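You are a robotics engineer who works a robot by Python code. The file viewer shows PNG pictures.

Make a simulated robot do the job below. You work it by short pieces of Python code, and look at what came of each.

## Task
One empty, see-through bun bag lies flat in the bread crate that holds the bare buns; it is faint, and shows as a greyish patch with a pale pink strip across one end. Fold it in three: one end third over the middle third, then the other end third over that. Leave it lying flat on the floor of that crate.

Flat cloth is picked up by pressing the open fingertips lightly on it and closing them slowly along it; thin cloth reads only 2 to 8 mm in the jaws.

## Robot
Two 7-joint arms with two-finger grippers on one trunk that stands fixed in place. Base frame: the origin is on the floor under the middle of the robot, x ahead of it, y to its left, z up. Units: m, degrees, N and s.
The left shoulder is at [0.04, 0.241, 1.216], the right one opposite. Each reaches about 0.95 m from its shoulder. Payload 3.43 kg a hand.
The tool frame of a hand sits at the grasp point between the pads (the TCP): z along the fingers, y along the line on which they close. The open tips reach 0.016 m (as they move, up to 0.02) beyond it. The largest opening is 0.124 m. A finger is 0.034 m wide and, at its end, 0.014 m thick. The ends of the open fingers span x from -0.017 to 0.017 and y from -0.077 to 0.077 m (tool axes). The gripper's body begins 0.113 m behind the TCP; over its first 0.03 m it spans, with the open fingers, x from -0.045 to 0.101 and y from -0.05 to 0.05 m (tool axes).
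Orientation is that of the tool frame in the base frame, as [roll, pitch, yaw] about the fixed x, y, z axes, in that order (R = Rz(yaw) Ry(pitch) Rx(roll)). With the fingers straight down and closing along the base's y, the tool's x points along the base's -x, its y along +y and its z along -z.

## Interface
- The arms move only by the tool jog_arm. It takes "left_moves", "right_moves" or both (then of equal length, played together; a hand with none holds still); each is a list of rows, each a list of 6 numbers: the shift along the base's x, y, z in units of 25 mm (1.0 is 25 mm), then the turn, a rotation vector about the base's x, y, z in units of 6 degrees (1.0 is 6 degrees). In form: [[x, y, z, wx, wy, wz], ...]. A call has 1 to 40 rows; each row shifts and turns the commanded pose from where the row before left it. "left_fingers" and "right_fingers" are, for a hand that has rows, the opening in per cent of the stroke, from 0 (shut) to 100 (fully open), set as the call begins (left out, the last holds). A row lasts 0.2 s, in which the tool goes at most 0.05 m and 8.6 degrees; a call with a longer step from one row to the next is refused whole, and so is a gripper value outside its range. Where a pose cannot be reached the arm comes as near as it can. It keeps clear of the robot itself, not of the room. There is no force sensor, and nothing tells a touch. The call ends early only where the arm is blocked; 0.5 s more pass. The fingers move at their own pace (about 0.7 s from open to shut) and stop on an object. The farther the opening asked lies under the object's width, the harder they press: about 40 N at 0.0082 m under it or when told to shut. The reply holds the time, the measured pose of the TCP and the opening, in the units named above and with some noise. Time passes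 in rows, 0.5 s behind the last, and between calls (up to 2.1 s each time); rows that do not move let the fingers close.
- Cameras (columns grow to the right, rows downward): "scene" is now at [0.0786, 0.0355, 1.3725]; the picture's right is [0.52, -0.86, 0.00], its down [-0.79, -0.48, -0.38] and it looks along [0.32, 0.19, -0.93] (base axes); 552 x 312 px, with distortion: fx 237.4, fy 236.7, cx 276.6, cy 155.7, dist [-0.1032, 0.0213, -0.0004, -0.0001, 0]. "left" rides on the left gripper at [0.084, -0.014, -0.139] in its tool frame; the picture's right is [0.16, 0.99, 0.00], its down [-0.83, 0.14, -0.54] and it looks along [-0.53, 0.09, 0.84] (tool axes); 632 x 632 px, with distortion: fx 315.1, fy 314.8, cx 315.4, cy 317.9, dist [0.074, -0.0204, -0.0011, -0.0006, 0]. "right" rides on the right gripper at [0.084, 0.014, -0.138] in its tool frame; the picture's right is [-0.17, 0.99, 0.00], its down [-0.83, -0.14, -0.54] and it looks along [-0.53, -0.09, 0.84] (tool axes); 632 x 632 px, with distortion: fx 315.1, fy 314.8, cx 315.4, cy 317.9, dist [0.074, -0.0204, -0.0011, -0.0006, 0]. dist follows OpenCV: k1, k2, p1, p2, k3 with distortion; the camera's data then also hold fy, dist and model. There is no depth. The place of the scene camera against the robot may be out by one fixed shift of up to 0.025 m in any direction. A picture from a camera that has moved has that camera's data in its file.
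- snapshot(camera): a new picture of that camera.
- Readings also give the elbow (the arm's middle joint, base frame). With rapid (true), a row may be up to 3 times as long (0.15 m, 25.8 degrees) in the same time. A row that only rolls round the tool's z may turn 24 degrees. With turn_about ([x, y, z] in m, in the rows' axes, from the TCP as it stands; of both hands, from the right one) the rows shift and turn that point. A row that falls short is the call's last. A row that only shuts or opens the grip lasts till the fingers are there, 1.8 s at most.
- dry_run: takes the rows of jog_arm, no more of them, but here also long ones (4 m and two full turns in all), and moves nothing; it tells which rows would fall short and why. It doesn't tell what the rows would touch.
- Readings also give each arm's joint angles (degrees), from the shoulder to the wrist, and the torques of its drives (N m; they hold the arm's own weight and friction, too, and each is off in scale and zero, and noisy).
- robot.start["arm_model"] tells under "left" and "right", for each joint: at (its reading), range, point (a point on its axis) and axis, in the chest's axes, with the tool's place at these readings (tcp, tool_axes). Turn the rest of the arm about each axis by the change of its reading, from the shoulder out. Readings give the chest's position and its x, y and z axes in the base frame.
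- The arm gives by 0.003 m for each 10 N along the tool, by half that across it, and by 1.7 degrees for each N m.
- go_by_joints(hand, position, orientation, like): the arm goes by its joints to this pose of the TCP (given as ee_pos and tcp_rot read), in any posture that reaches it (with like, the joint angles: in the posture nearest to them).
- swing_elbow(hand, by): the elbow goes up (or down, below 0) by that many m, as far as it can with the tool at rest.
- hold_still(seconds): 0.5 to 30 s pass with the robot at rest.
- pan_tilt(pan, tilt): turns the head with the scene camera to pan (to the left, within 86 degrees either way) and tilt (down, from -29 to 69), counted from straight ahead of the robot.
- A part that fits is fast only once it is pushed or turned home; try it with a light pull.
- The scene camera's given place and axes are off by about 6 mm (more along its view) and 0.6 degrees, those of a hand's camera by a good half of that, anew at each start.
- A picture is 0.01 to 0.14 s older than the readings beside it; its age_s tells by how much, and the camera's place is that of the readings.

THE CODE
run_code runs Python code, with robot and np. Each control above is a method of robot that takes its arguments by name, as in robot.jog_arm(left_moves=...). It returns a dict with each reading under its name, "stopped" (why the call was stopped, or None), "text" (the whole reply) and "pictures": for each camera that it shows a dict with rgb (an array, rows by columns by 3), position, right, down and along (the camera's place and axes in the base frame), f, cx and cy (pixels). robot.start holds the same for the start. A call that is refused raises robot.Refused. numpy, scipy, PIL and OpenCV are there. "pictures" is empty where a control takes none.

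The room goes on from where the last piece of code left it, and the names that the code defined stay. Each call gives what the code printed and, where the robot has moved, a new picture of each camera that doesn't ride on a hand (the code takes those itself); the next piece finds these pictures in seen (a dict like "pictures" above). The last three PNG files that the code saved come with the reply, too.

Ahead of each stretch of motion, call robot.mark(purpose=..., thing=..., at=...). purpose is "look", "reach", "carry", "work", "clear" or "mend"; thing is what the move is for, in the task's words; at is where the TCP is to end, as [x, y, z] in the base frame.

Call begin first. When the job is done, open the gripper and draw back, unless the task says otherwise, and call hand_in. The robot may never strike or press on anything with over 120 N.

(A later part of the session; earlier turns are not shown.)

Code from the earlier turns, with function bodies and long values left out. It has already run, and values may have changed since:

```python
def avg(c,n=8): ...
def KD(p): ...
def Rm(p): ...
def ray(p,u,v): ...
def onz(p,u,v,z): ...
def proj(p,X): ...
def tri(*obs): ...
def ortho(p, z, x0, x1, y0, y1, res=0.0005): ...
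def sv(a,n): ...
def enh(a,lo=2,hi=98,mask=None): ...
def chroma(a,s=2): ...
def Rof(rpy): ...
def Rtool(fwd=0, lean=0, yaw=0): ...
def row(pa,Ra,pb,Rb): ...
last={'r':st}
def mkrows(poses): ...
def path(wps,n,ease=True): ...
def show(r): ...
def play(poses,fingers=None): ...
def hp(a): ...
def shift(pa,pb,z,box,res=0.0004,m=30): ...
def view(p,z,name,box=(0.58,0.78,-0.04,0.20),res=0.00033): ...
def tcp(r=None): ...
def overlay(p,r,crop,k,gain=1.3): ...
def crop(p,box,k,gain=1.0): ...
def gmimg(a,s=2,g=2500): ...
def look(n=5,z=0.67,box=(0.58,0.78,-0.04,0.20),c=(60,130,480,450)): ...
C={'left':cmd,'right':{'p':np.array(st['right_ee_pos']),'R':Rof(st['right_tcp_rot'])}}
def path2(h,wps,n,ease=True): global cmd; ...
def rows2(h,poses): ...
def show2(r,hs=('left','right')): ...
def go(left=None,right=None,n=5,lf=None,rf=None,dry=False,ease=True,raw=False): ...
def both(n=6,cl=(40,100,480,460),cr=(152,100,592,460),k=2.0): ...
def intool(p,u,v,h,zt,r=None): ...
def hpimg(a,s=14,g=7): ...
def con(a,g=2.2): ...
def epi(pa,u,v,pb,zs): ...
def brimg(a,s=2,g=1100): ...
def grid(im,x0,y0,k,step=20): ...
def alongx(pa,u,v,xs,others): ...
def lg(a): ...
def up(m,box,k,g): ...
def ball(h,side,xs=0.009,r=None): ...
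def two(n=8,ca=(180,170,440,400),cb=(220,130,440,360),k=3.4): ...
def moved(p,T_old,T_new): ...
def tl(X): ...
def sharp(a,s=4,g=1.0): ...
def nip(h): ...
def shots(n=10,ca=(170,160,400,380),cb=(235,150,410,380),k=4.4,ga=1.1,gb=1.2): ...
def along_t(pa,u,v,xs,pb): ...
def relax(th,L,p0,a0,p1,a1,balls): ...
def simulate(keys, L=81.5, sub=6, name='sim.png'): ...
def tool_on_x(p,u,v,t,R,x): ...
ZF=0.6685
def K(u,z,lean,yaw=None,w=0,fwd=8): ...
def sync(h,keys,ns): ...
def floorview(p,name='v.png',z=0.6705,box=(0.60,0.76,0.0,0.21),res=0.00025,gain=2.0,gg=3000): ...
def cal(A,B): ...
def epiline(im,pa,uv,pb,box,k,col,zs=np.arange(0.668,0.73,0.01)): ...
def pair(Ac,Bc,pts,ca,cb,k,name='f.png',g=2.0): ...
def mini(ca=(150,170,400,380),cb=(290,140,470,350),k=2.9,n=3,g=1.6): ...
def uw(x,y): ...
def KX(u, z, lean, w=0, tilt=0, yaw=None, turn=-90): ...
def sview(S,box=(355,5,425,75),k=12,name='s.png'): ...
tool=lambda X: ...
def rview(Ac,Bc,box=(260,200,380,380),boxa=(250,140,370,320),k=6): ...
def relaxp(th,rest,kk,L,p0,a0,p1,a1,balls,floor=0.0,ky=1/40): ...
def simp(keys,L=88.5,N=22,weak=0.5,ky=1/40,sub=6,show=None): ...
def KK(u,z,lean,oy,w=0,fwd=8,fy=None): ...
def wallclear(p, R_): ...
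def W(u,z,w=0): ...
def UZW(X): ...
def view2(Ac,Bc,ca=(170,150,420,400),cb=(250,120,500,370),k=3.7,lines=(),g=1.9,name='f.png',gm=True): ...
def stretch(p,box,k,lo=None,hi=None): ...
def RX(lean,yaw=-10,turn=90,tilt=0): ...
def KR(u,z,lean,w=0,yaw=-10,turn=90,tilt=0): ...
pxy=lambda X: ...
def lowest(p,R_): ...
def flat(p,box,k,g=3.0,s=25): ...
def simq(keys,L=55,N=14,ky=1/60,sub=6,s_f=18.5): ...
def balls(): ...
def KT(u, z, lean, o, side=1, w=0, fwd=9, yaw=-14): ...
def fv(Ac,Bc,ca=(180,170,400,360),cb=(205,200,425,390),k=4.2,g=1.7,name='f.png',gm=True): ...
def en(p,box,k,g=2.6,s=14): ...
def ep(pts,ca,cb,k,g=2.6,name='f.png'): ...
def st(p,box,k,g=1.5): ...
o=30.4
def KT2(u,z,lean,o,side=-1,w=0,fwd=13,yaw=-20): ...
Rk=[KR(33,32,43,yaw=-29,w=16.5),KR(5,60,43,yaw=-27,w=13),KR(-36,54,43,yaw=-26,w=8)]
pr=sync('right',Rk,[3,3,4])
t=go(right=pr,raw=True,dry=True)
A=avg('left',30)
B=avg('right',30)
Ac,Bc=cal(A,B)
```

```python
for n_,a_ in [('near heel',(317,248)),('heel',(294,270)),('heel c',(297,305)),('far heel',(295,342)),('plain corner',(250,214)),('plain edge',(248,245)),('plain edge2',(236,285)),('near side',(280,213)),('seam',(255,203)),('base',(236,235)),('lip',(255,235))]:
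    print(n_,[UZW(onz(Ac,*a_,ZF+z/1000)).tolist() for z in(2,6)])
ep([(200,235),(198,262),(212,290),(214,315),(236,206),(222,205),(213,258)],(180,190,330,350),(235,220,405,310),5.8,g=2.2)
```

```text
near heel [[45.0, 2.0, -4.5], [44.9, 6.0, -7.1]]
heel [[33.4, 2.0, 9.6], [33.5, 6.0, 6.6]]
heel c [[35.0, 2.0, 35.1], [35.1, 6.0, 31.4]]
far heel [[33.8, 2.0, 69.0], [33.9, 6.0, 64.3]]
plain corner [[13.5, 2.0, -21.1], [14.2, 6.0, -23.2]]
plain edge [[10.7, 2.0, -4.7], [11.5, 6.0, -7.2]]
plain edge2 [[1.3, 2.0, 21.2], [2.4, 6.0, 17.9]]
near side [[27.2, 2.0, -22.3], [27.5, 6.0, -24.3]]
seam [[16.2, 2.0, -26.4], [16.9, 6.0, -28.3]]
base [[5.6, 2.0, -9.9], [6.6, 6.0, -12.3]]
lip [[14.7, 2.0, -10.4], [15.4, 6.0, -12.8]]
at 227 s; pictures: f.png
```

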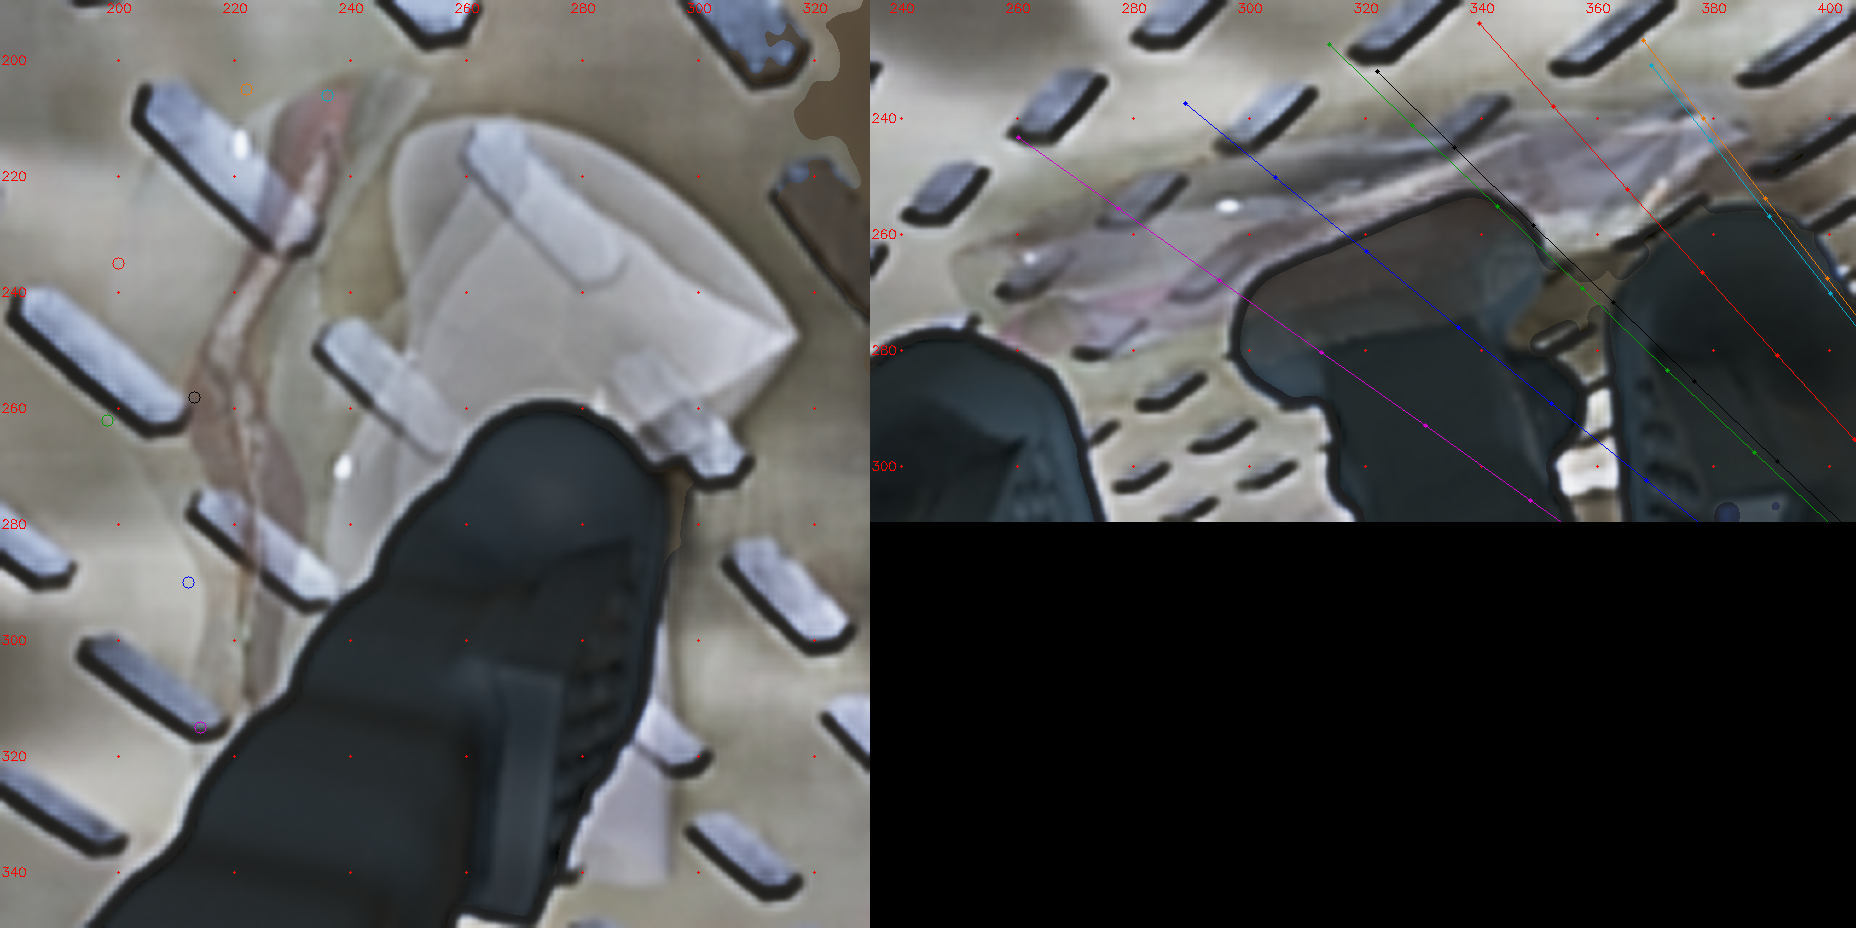

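```python
def KH(t,z,s=0,yaw=-26,lean=43):
    return KR(-3.5+0.978*t-0.208*s,z,lean,yaw=yaw,w=19+0.208*t+0.978*s)
Rk=[KH(-36,30),KH(-30,17.5),KH(-11,17),KH(-5,20),KH(-1,23.5)]
pr=sync('right',Rk,[3,3,4,2,2])
print([wallclear(*b_)[1] for b_ in pr],lowest(*pr[5]))
t=go(right=pr,raw=True,dry=True);assert 'every row is in reach' in t
robot.mark(purpose='work',thing='bun bag, second end third',at=KH(11,14)[0].round(3).tolist())
go(right=pr,raw=True)
A=avg('left',20);B=avg('right',20);Ac,Bc=cal(A,B)
fv(Ac,Bc,ca=(170,180,350,370),cb=(200,220,430,370),k=4.5);balls()
```

```text
[42, 39, 35, 31, 30, 30, 33, 37, 41, 44, 47, 50, 53, 56] [ 0.658 -0.142  0.706]
every row is in reach
t 230.4 stopped None
  right [0.6926, 0.0419, 0.6994] err mm [1.1 0.3 0.8] rot err [ 0.4 -0.   0.1] open 0.0483 tau [23.67, -2.93, 4.14, 6.64] q [49.9, 3.2, -56.0, 36.6, 92.8, -49.9, -43.6] elb [0.3302, -0.2371, 0.9965]
left [[25.4, 10.5, 7.8], [23.3, 14.3, 25.3], [74.1, 13.3, 13.0], [72.0, 17.1, 30.5]]
right [[-17.1, 18.1, 51.2], [-4.3, 30.5, 53.9], [-3.4, 18.3, -14.3], [9.4, 30.6, -11.6]]
at 230 s; pictures: scene, f.png
```

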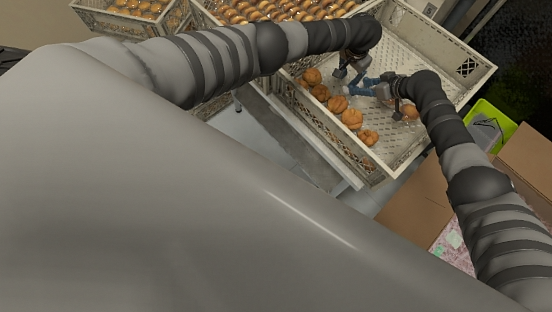

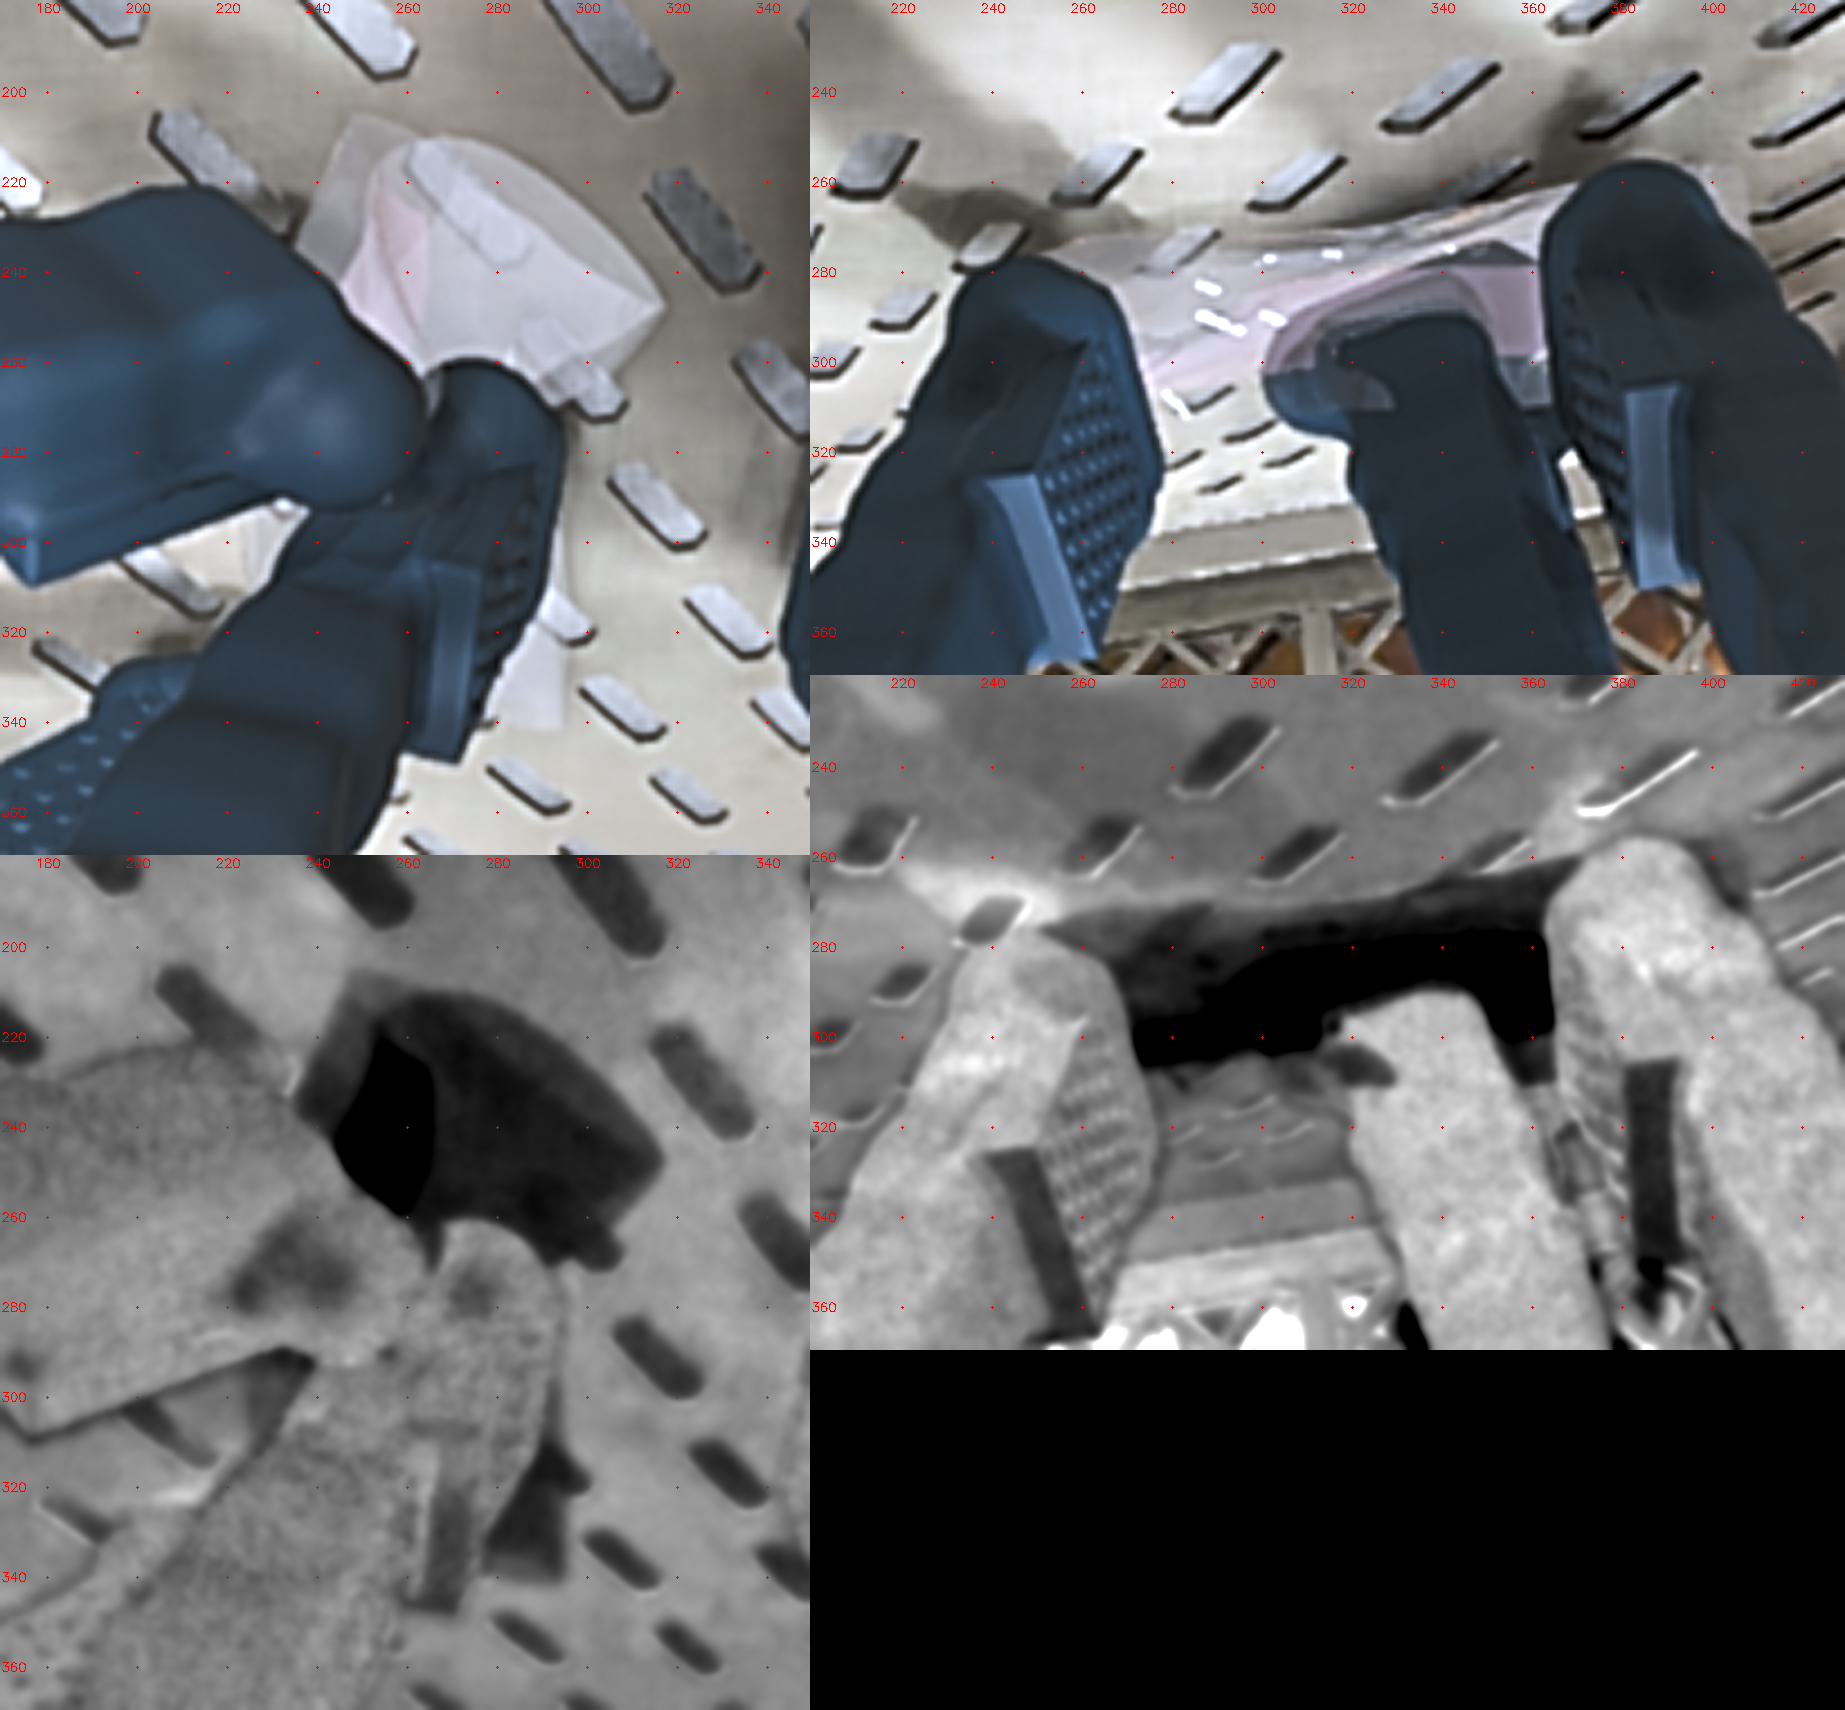

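```python
Lk=[KT2(26,13,4,o,w=16,fwd=12),KT2(32,14,4,o,w=16.5,fwd=12),KT2(33.5,7,4,o,w=17,fwd=12)];Lk+=[Lk[-1]]*2
hold=(C['right']['p'].copy(),C['right']['R'])
Rk=[hold,hold,hold,KH(8,25),KH(12.5,14.5)]
ns=[2,1,2,3,4]
pl=sync('left',Lk,ns);pr=sync('right',Rk,ns)
t=go(left=pl,right=pr,raw=True,dry=True);assert 'every row is in reach' in t
go(left=pl,right=pr,raw=True)
A=avg('left',20);B=avg('right',20);Ac,Bc=cal(A,B)
fv(Ac,Bc,ca=(170,180,350,370),cb=(200,220,430,370),k=4.5);balls()
```

```text
every row is in reach
t 233.3 stopped None
  left [0.7083, 0.1055, 0.6915] err mm [ 0.3 -1.9  5.5] rot err [-0.6 -0.  -0.2] open 0.0304 tau [22.81, 0.34, 4.51, 4.06] q [59.5, 2.6, -67.7, 30.7, 72.2, -73.1, 28.6] elb [0.3627, 0.2287, 1.0379]
  right [0.6972, 0.0535, 0.6927] err mm [-0.2 -0.2  3.1] rot err [ 0.5 -0.   0.2] open 0.0483 tau [22.34, -3.15, 2.9, 4.98] q [51.7, -1.7, -53.5, 26.8, 95.0, -49.2, -50.9] elb [0.3388, -0.204, 1.0037]
left [[32.7, 10.9, 9.0], [30.5, 14.7, 26.5], [81.3, 13.8, 14.2], [79.2, 17.6, 31.7]]
right [[-4.7, 11.3, 52.8], [8.1, 23.7, 55.5], [9.0, 11.6, -12.7], [21.8, 24.0, -9.9]]
at 233 s; pictures: scene, f.png
```

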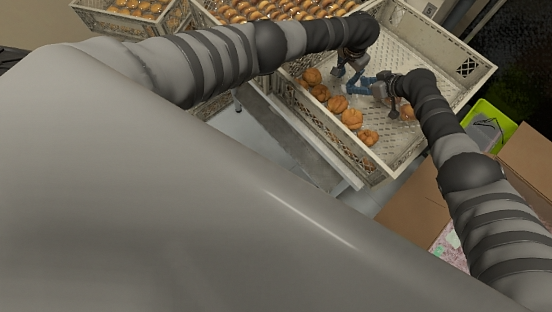

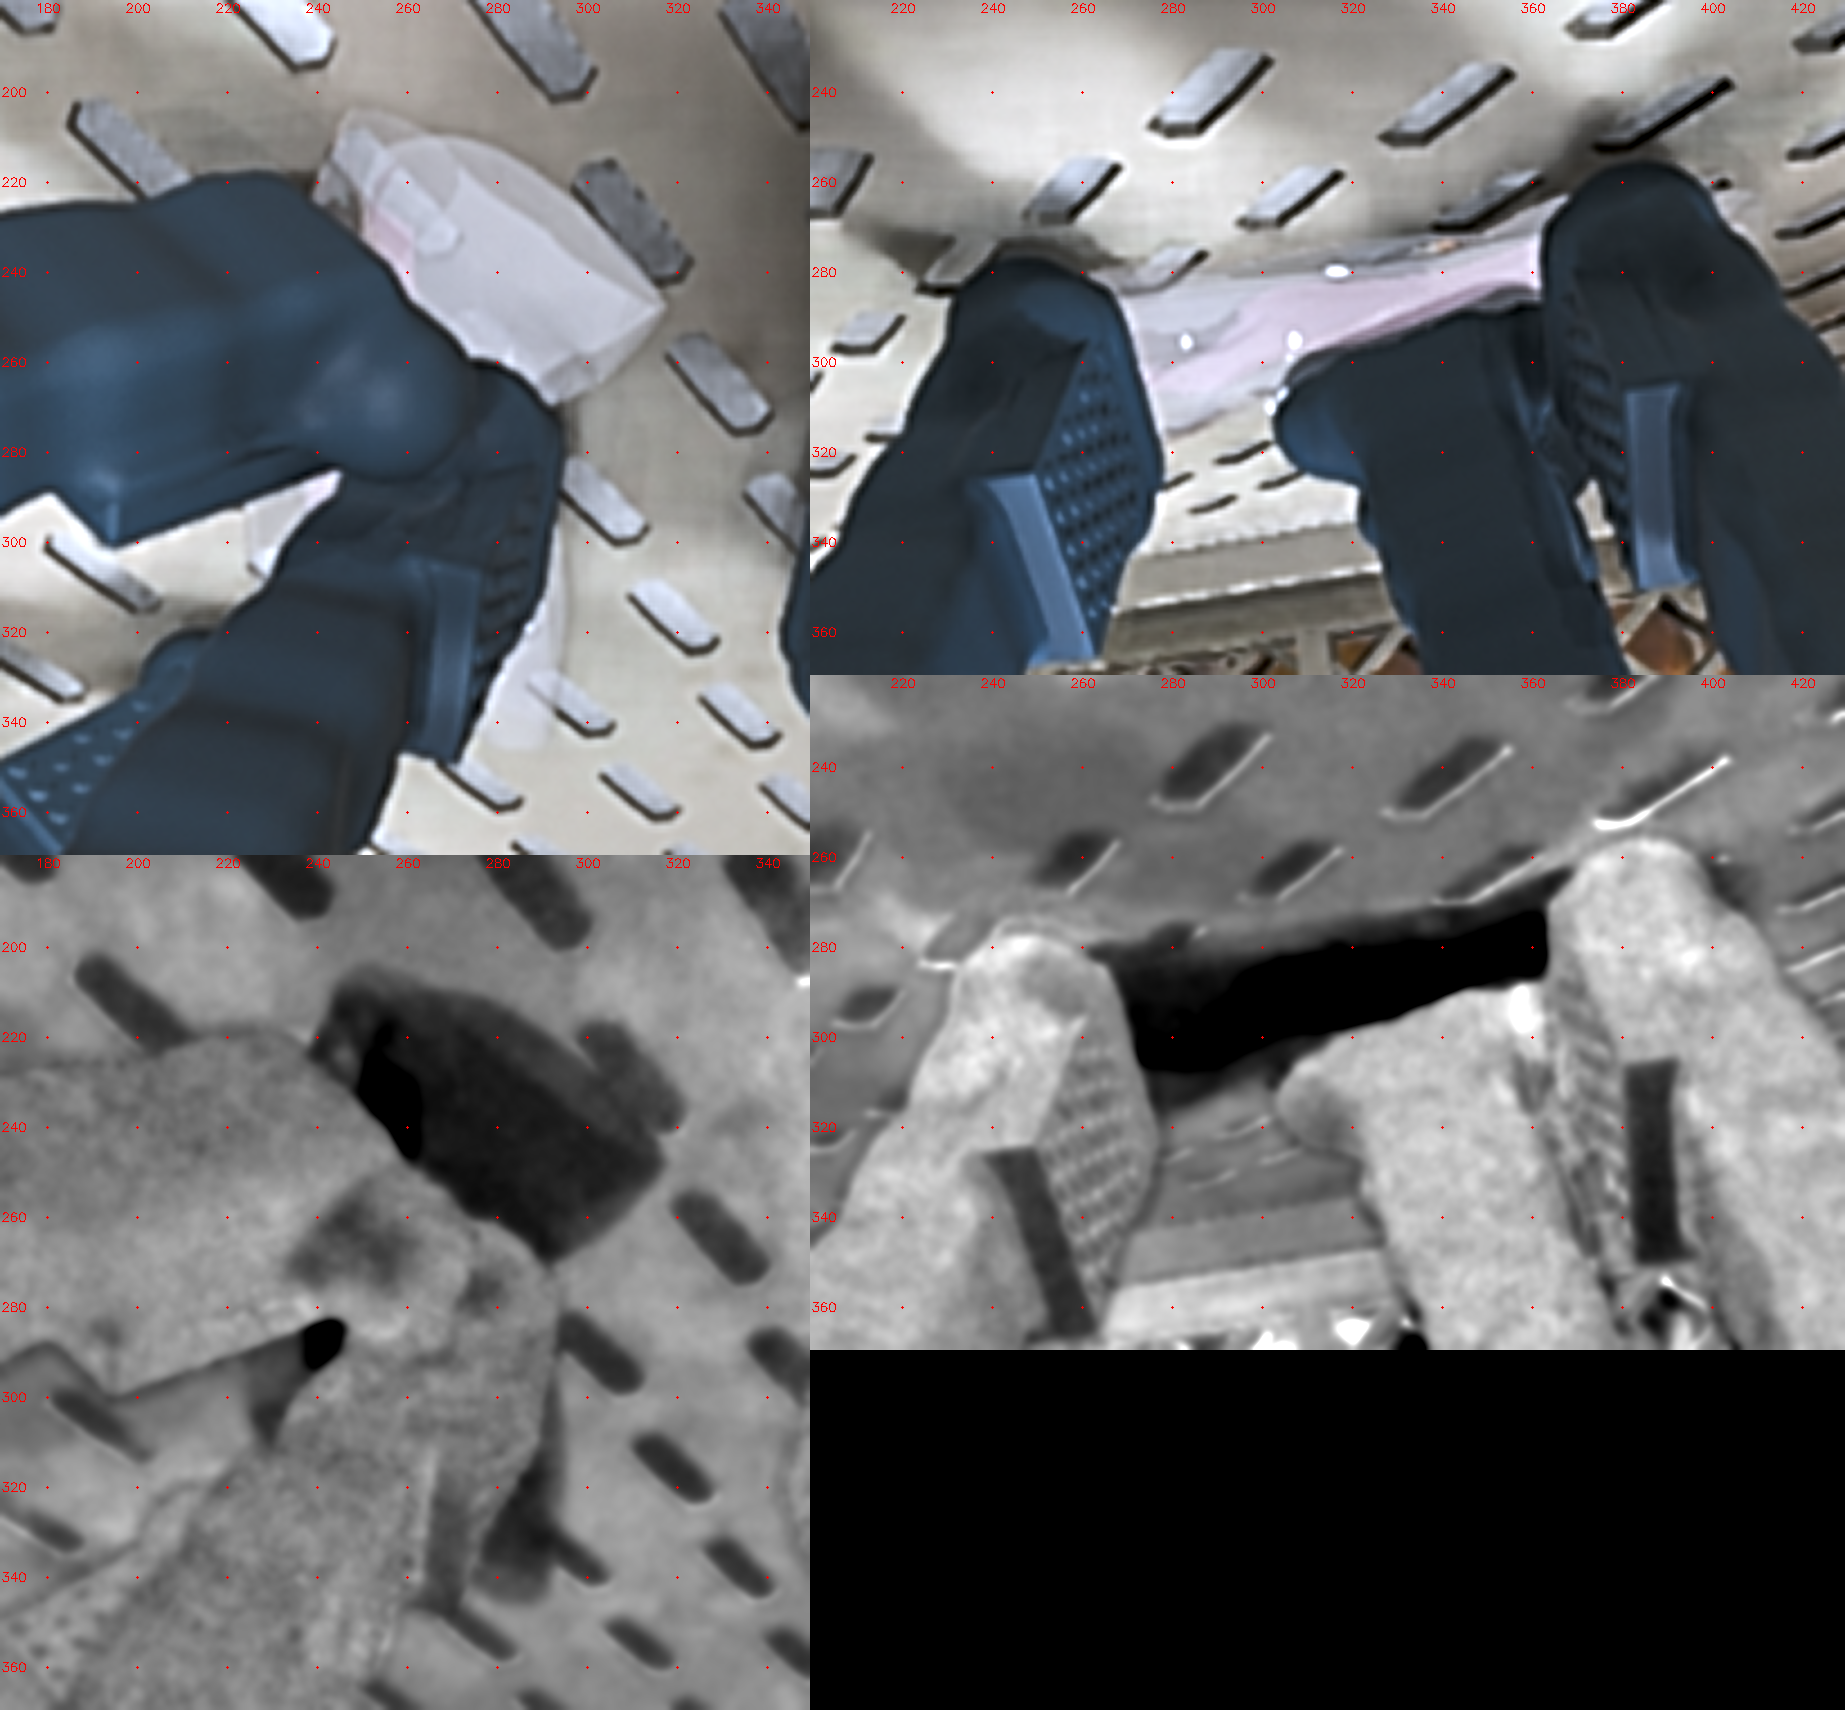

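```python
def TS(X):
    u,z,w=UZW(X);du_,dw_=u+3.5,w-19
    return np.array([0.978*du_+0.208*dw_,z,-0.208*du_+0.978*dw_]).round(1)
for n_,a_ in [('hinge near',(246,205)),('hinge',(238,222)),('hinge c',(223,300)),('near heel',(317,248)),('heel',(292,270)),('heel c',(295,315)),('far heel',(290,346)),('strip n',(257,235)),('strip c',(241,288))]:
    print(n_,[TS(onz(Ac,*a_,ZF+z/1000)).tolist() for z in(2,8,16)])
for n_,b_ in [('h1',(263,282)),('h2',(300,277)),('h3',(335,271)),('h4',(365,263)),('edge',(280,315)),('edge2',(300,306))]:
    print(n_,[TS(onz(Bc,*b_,ZF+z/1000)).tolist() for z in(1,4,8,16)])
for h in('left','right'): print(h,[TS(ball(h,s,xs)).tolist() for s in(-1,1) for xs in(0.009,-0.009)])
```

```text
hinge near [[14.2, 2.0, -50.0], [14.7, 8.0, -53.1], [15.4, 16.0, -57.4]]
hinge [[11.4, 2.0, -41.0], [12.0, 8.0, -44.5], [12.9, 16.0, -49.1]]
hinge c [[7.1, 2.0, 9.7], [7.9, 8.0, 4.0], [9.0, 16.0, -3.7]]
near heel [[50.1, 2.0, -36.8], [49.0, 8.0, -40.5], [47.6, 16.0, -45.4]]
heel [[40.7, 2.0, -20.5], [40.1, 8.0, -25.0], [39.2, 16.0, -30.8]]
heel c [[49.1, 2.0, 11.7], [48.1, 8.0, 5.9], [46.7, 16.0, -1.9]]
far heel [[51.9, 2.0, 41.0], [50.7, 8.0, 33.9], [49.1, 16.0, 24.4]]
strip n [[20.6, 2.0, -36.5], [20.8, 8.0, -40.2], [21.1, 16.0, -45.2]]
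strip c [[16.0, 2.0, -1.7], [16.4, 8.0, -6.9], [17.1, 16.0, -13.9]]
h1 [[11.5, 1.0, 28.4], [4.1, 4.0, 26.5], [-5.7, 8.0, 23.9], [-25.1, 16.0, 18.8]]
h2 [[12.3, 1.0, 7.6], [5.0, 4.0, 6.6], [-4.8, 8.0, 5.3], [-24.5, 16.0, 2.7]]
h3 [[11.5, 1.0, -12.1], [4.2, 4.0, -12.1], [-5.6, 8.0, -12.2], [-25.1, 16.0, -12.4]]
h4 [[7.1, 1.0, -28.3], [-0.0, 4.0, -27.6], [-9.6, 8.0, -26.7], [-28.5, 16.0, -25.0]]
edge [[82.7, 1.0, 35.8], [72.2, 4.0, 33.5], [58.2, 8.0, 30.6], [30.0, 16.0, 24.5]]
edge2 [[66.7, 1.0, 17.2], [56.9, 4.0, 15.7], [43.8, 8.0, 13.9], [17.6, 16.0, 10.2]]
left [[33.3, 10.9, -17.3], [34.8, 14.7, 0.3], [81.9, 13.8, -22.3], [83.5, 17.6, -4.8]]
right [[5.9, 11.3, 33.3], [18.9, 23.7, 33.3], [5.6, 11.6, -33.6], [18.7, 24.0, -33.5]]
at 233 s; pictures: none, as the robot has not moved
```

```python
import inspect
A=avg('left',4);B=avg('right',4)
Ac,Bc=cal(A,B)
print(C)
```

```text
{'left': {'p': array([0.7079901 , 0.10742156, 0.68599092]), 'R': Rotation.from_matrix(array([[-0.9141977 ,  0.341187  ,  0.21870984],
                            [ 0.34817472,  0.93740358, -0.00699276],
                            [-0.20740523,  0.06975647, -0.97576488]]))}, 'right': {'p': array([0.69737844, 0.05372353, 0.68958218]), 'R': Rotation.from_matrix(array([[-3.20604361e-01, -8.98794046e-01,  2.98968403e-01],
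                            [-6.57336353e-01,  4.38371147e-01,  6.12976066e-01],
                            [-6.81998360e-01,  1.66533454e-16, -7.31353702e-01]]))}}
at 233 s; pictures: none, as the robot has not moved
```

```python
fv(Ac,Bc,ca=(200,200,420,390),cb=(205,190,425,380),k=4.2,gm=False); balls(); print(last['r']['text'])
sv(np.hstack([A['rgb'],B['rgb']]),'g.png')
```

```text
left [[32.7, 10.9, 9.0], [30.5, 14.7, 26.5], [81.3, 13.8, 14.2], [79.2, 17.6, 31.7]]
right [[-4.7, 11.3, 52.8], [8.1, 23.7, 55.5], [9.0, 11.6, -12.7], [21.8, 24.0, -9.9]]
time_s: 233.3
left_ee_pos: [0.7083, 0.1055, 0.6915]
left_tcp_rot: [176.5, 12.2, 159.1]
left_opening: 0.0304
left_joint angles: [59.5, 2.6, -67.7, 30.7, 72.2, -73.1, 28.6]
left_joint torques: [22.81, 0.34, 4.51, 4.06, -0.21, -0.36, -0.17]
left_elbow: [0.3627, 0.2287, 1.0379]
right_ee_pos: [0.6972, 0.0535, 0.6927]
right_tcp_rot: [179.7, 43.5, -116.0]
right_opening: 0.0483
right_joint angles: [51.7, -1.7, -53.5, 26.8, 95.0, -49.2, -50.9]
right_joint torques: [22.34, -3.15, 2.9, 4.98, 0.13, 0.32, -0.03]
right_elbow: [0.3388, -0.204, 1.0037]
left joints allow a turn about the tool's z of: [200.0, -140.0]
right joints allow a turn about the tool's z of: [220.0, -120.0]
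chest position: [-0.0001, -0.0005, 1.2145]
chest axes: [[1.0, 0.0, 0.0004], [0.0, 1.0, 0.0001], [-0.0004, -0.0001, 1.0]]
head pan, tilt: [31.2, 68.0]
at 233 s; pictures: f.png, g.png
```

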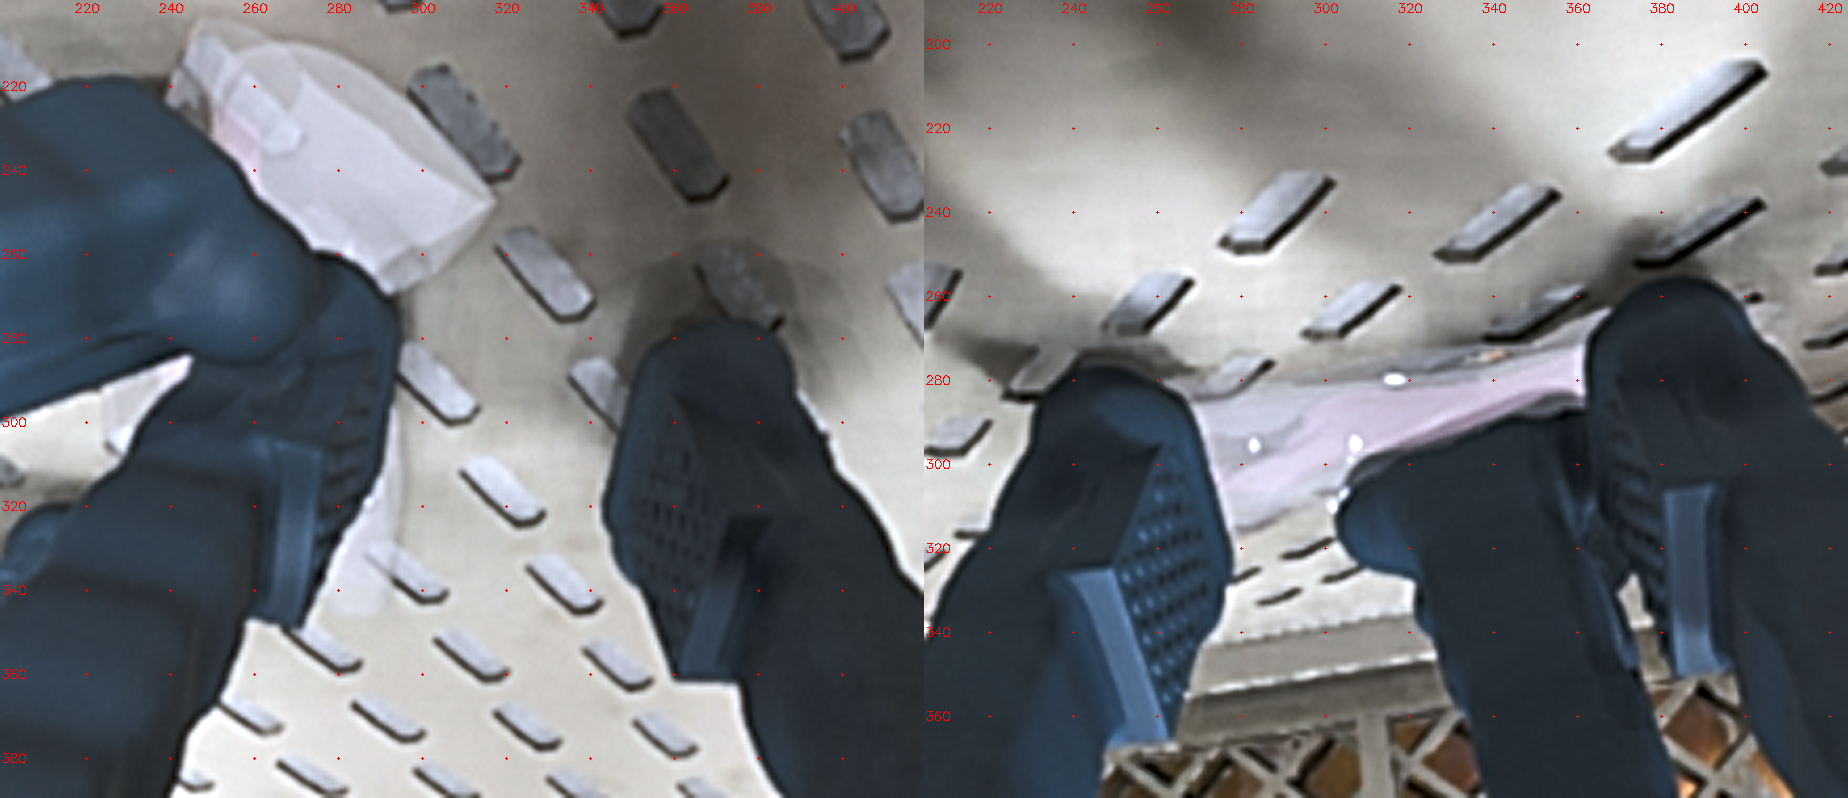

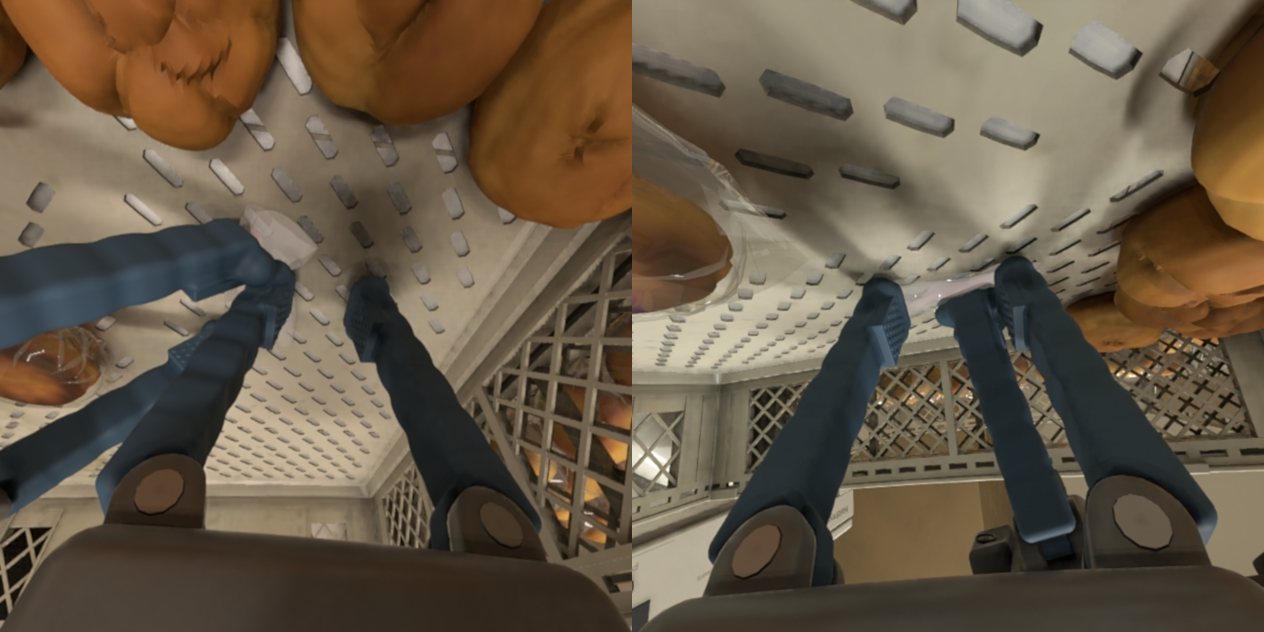

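```python
k1=KH(12.5,25,s=-1); k2=KH(17,28,s=-3); k3=KH(22,24,s=-4); k4=KH(22.5,13.5,s=-4)
pr=sync('right',[k1,k2,k3,k4],[3,2,2,4])
go(right=pr,raw=True,dry=True)
robot.mark(purpose='work',thing='bun bag: press the second crease',at=[float(v) for v in k4[0]])
go(right=pr,raw=True,rf=40)
print([TS(ball(h,s,xs)).tolist() for h in('left','right') for s in(-1,1) for xs in (0.009,-0.009)])
A=avg('left',4);B=avg('right',4);Ac,Bc=cal(A,B)
fv(Ac,Bc,ca=(200,190,420,380),cb=(205,190,425,380),k=4.2,gm=False)
```

```text
every row is in reach
t 235.9 stopped None
  right [0.6978, 0.0645, 0.6931] err mm [-0.4  0.   4.5] rot err [ 0.2 -0.3  0.2] open 0.0497 tau [20.33, -2.46, 2.05, 3.82] q [52.5, -3.9, -53.0, 23.9, 94.5, -48.4, -52.0] elb [0.3403, -0.1894, 1.0102]
[[33.3, 10.9, -17.2], [34.9, 14.7, 0.3], [82.0, 13.8, -22.2], [83.5, 17.6, -4.7], [16.0, 12.0, 29.8], [29.0, 24.3, 29.8], [15.8, 11.8, -38.4], [28.8, 24.1, -38.5]]
at 236 s; pictures: scene, f.png
```

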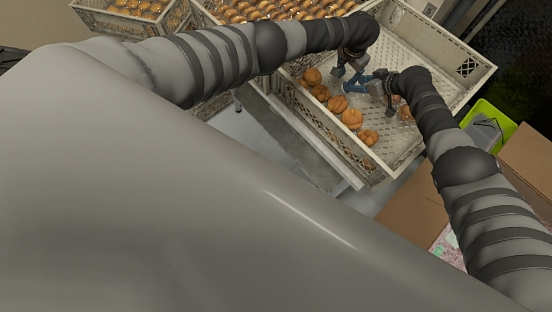

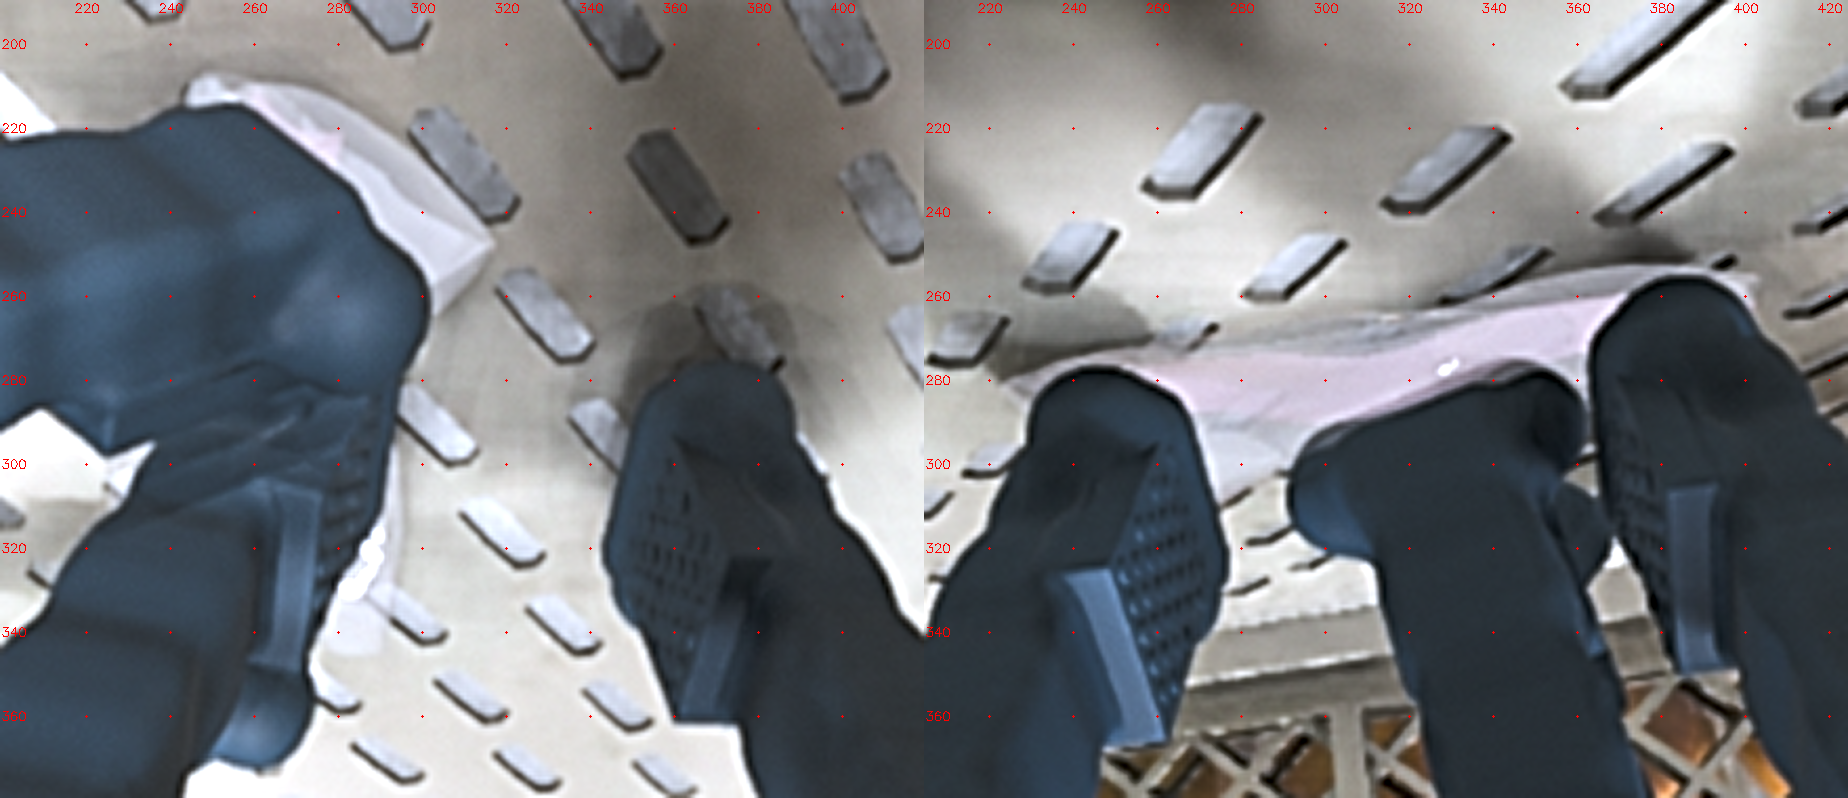

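```python
k1=KT2(33.5,17,4,30.4,w=17,fwd=12); k2=KT2(33.5,34,4,30.4,w=17,fwd=12)
pl=sync('left',[k1,k2],[3,3])
robot.mark(purpose='work',thing='bun bag: lift the pinning finger off the flap',at=[float(v) for v in k2[0]])
go(left=pl,raw=True)
A=avg('left',6);B=avg('right',6);Ac,Bc=cal(A,B)
fv(Ac,Bc,ca=(200,190,420,380),cb=(205,190,425,380),k=4.2,gm=False)
```

```text
t 237.6 stopped None
  left [0.7071, 0.1076, 0.7136] err mm [-0.9  0.2  0.6] rot err [-0.3 -0.  -0.1] open 0.0304 tau [27.73, -0.36, 6.7, 5.36] q [59.8, 5.7, -67.2, 38.4, 72.7, -78.5, 33.8] elb [0.3612, 0.2483, 1.0369]
at 238 s; pictures: scene, f.png
```

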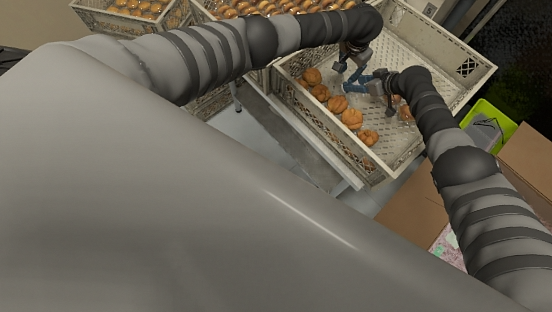

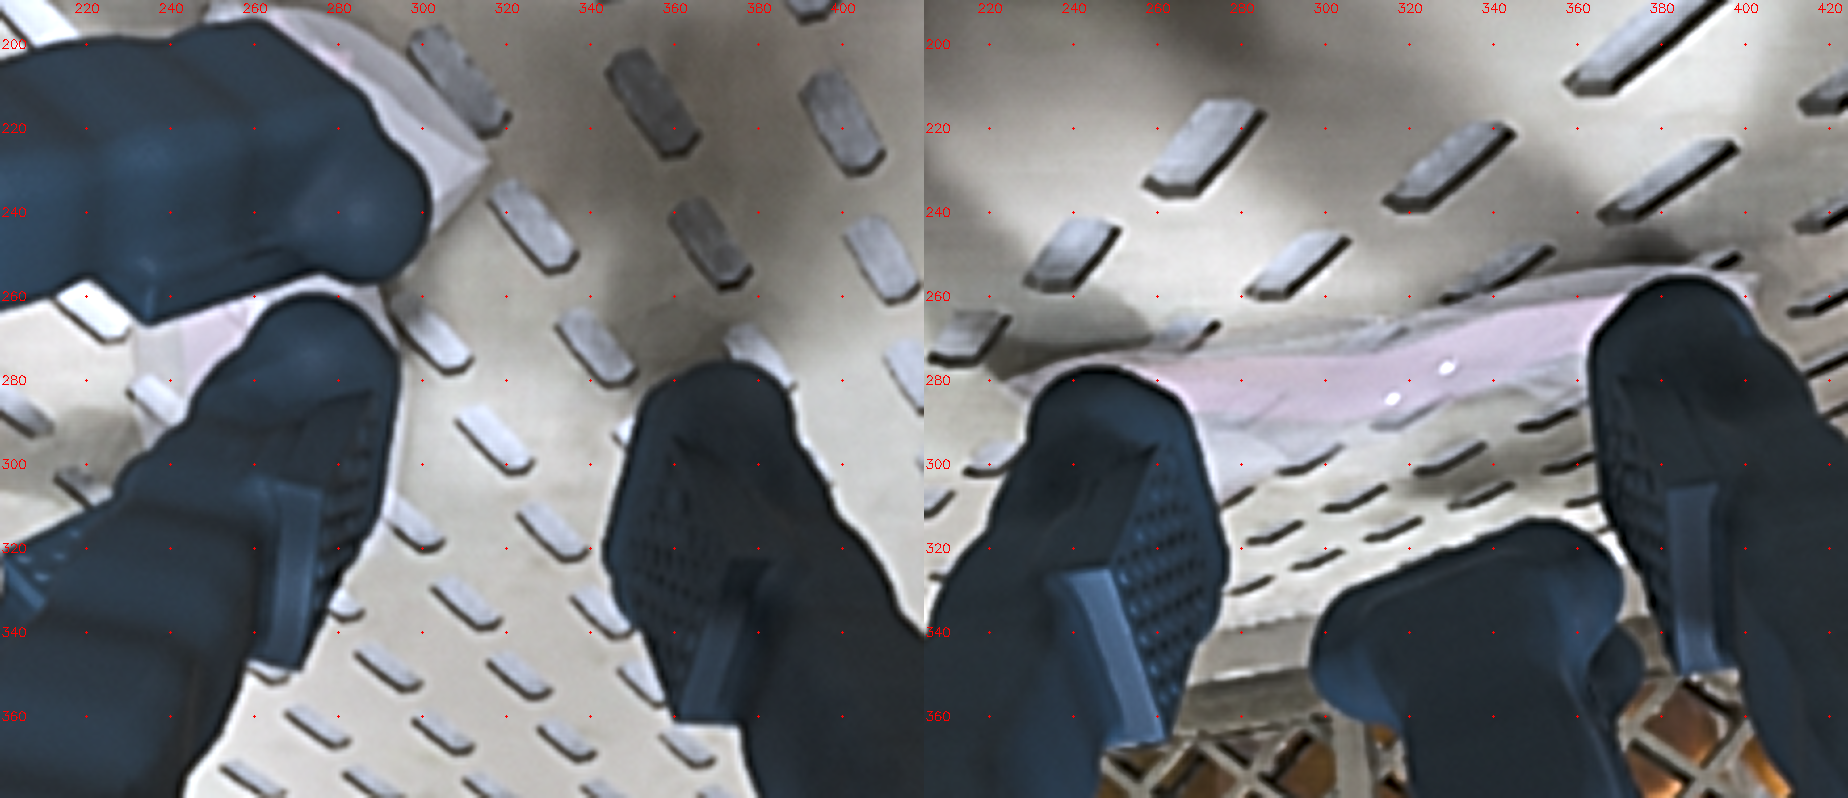

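```python
a=en(Bc,(210,235,410,320),9,2.6);b=en(Ac,(205,175,405,335),5,2.6)
w_=max(a.shape[1],b.shape[1])
sv(np.vstack([np.pad(m,((0,0),(0,w_-m.shape[1]),(0,0))) for m in(a,b)]),'f.png')
for uv in [(240,268),(262,266),(290,265),(315,263),(340,257),(365,253),(385,252),(402,255),(223,281),(290,277),(315,275),(340,265),(290,290),(315,289),(340,279),(280,303),(292,299),(320,291),(345,285)]:
    print(uv,[TS(onz(Bc,uv,ZF+z/1000)).tolist() for z in(1,5)])
```

```text
Traceback (most recent call last):
  File "code128", line 6, in <module>
    print(uv,[TS(onz(Bc,uv,ZF+z/1000)).tolist() for z in(1,5)])
                 ~~~^^^^^^^^^^^^^^^^^
TypeError: onz() missing 1 required positional argument: 'z'
at 238 s; pictures: f.png
```

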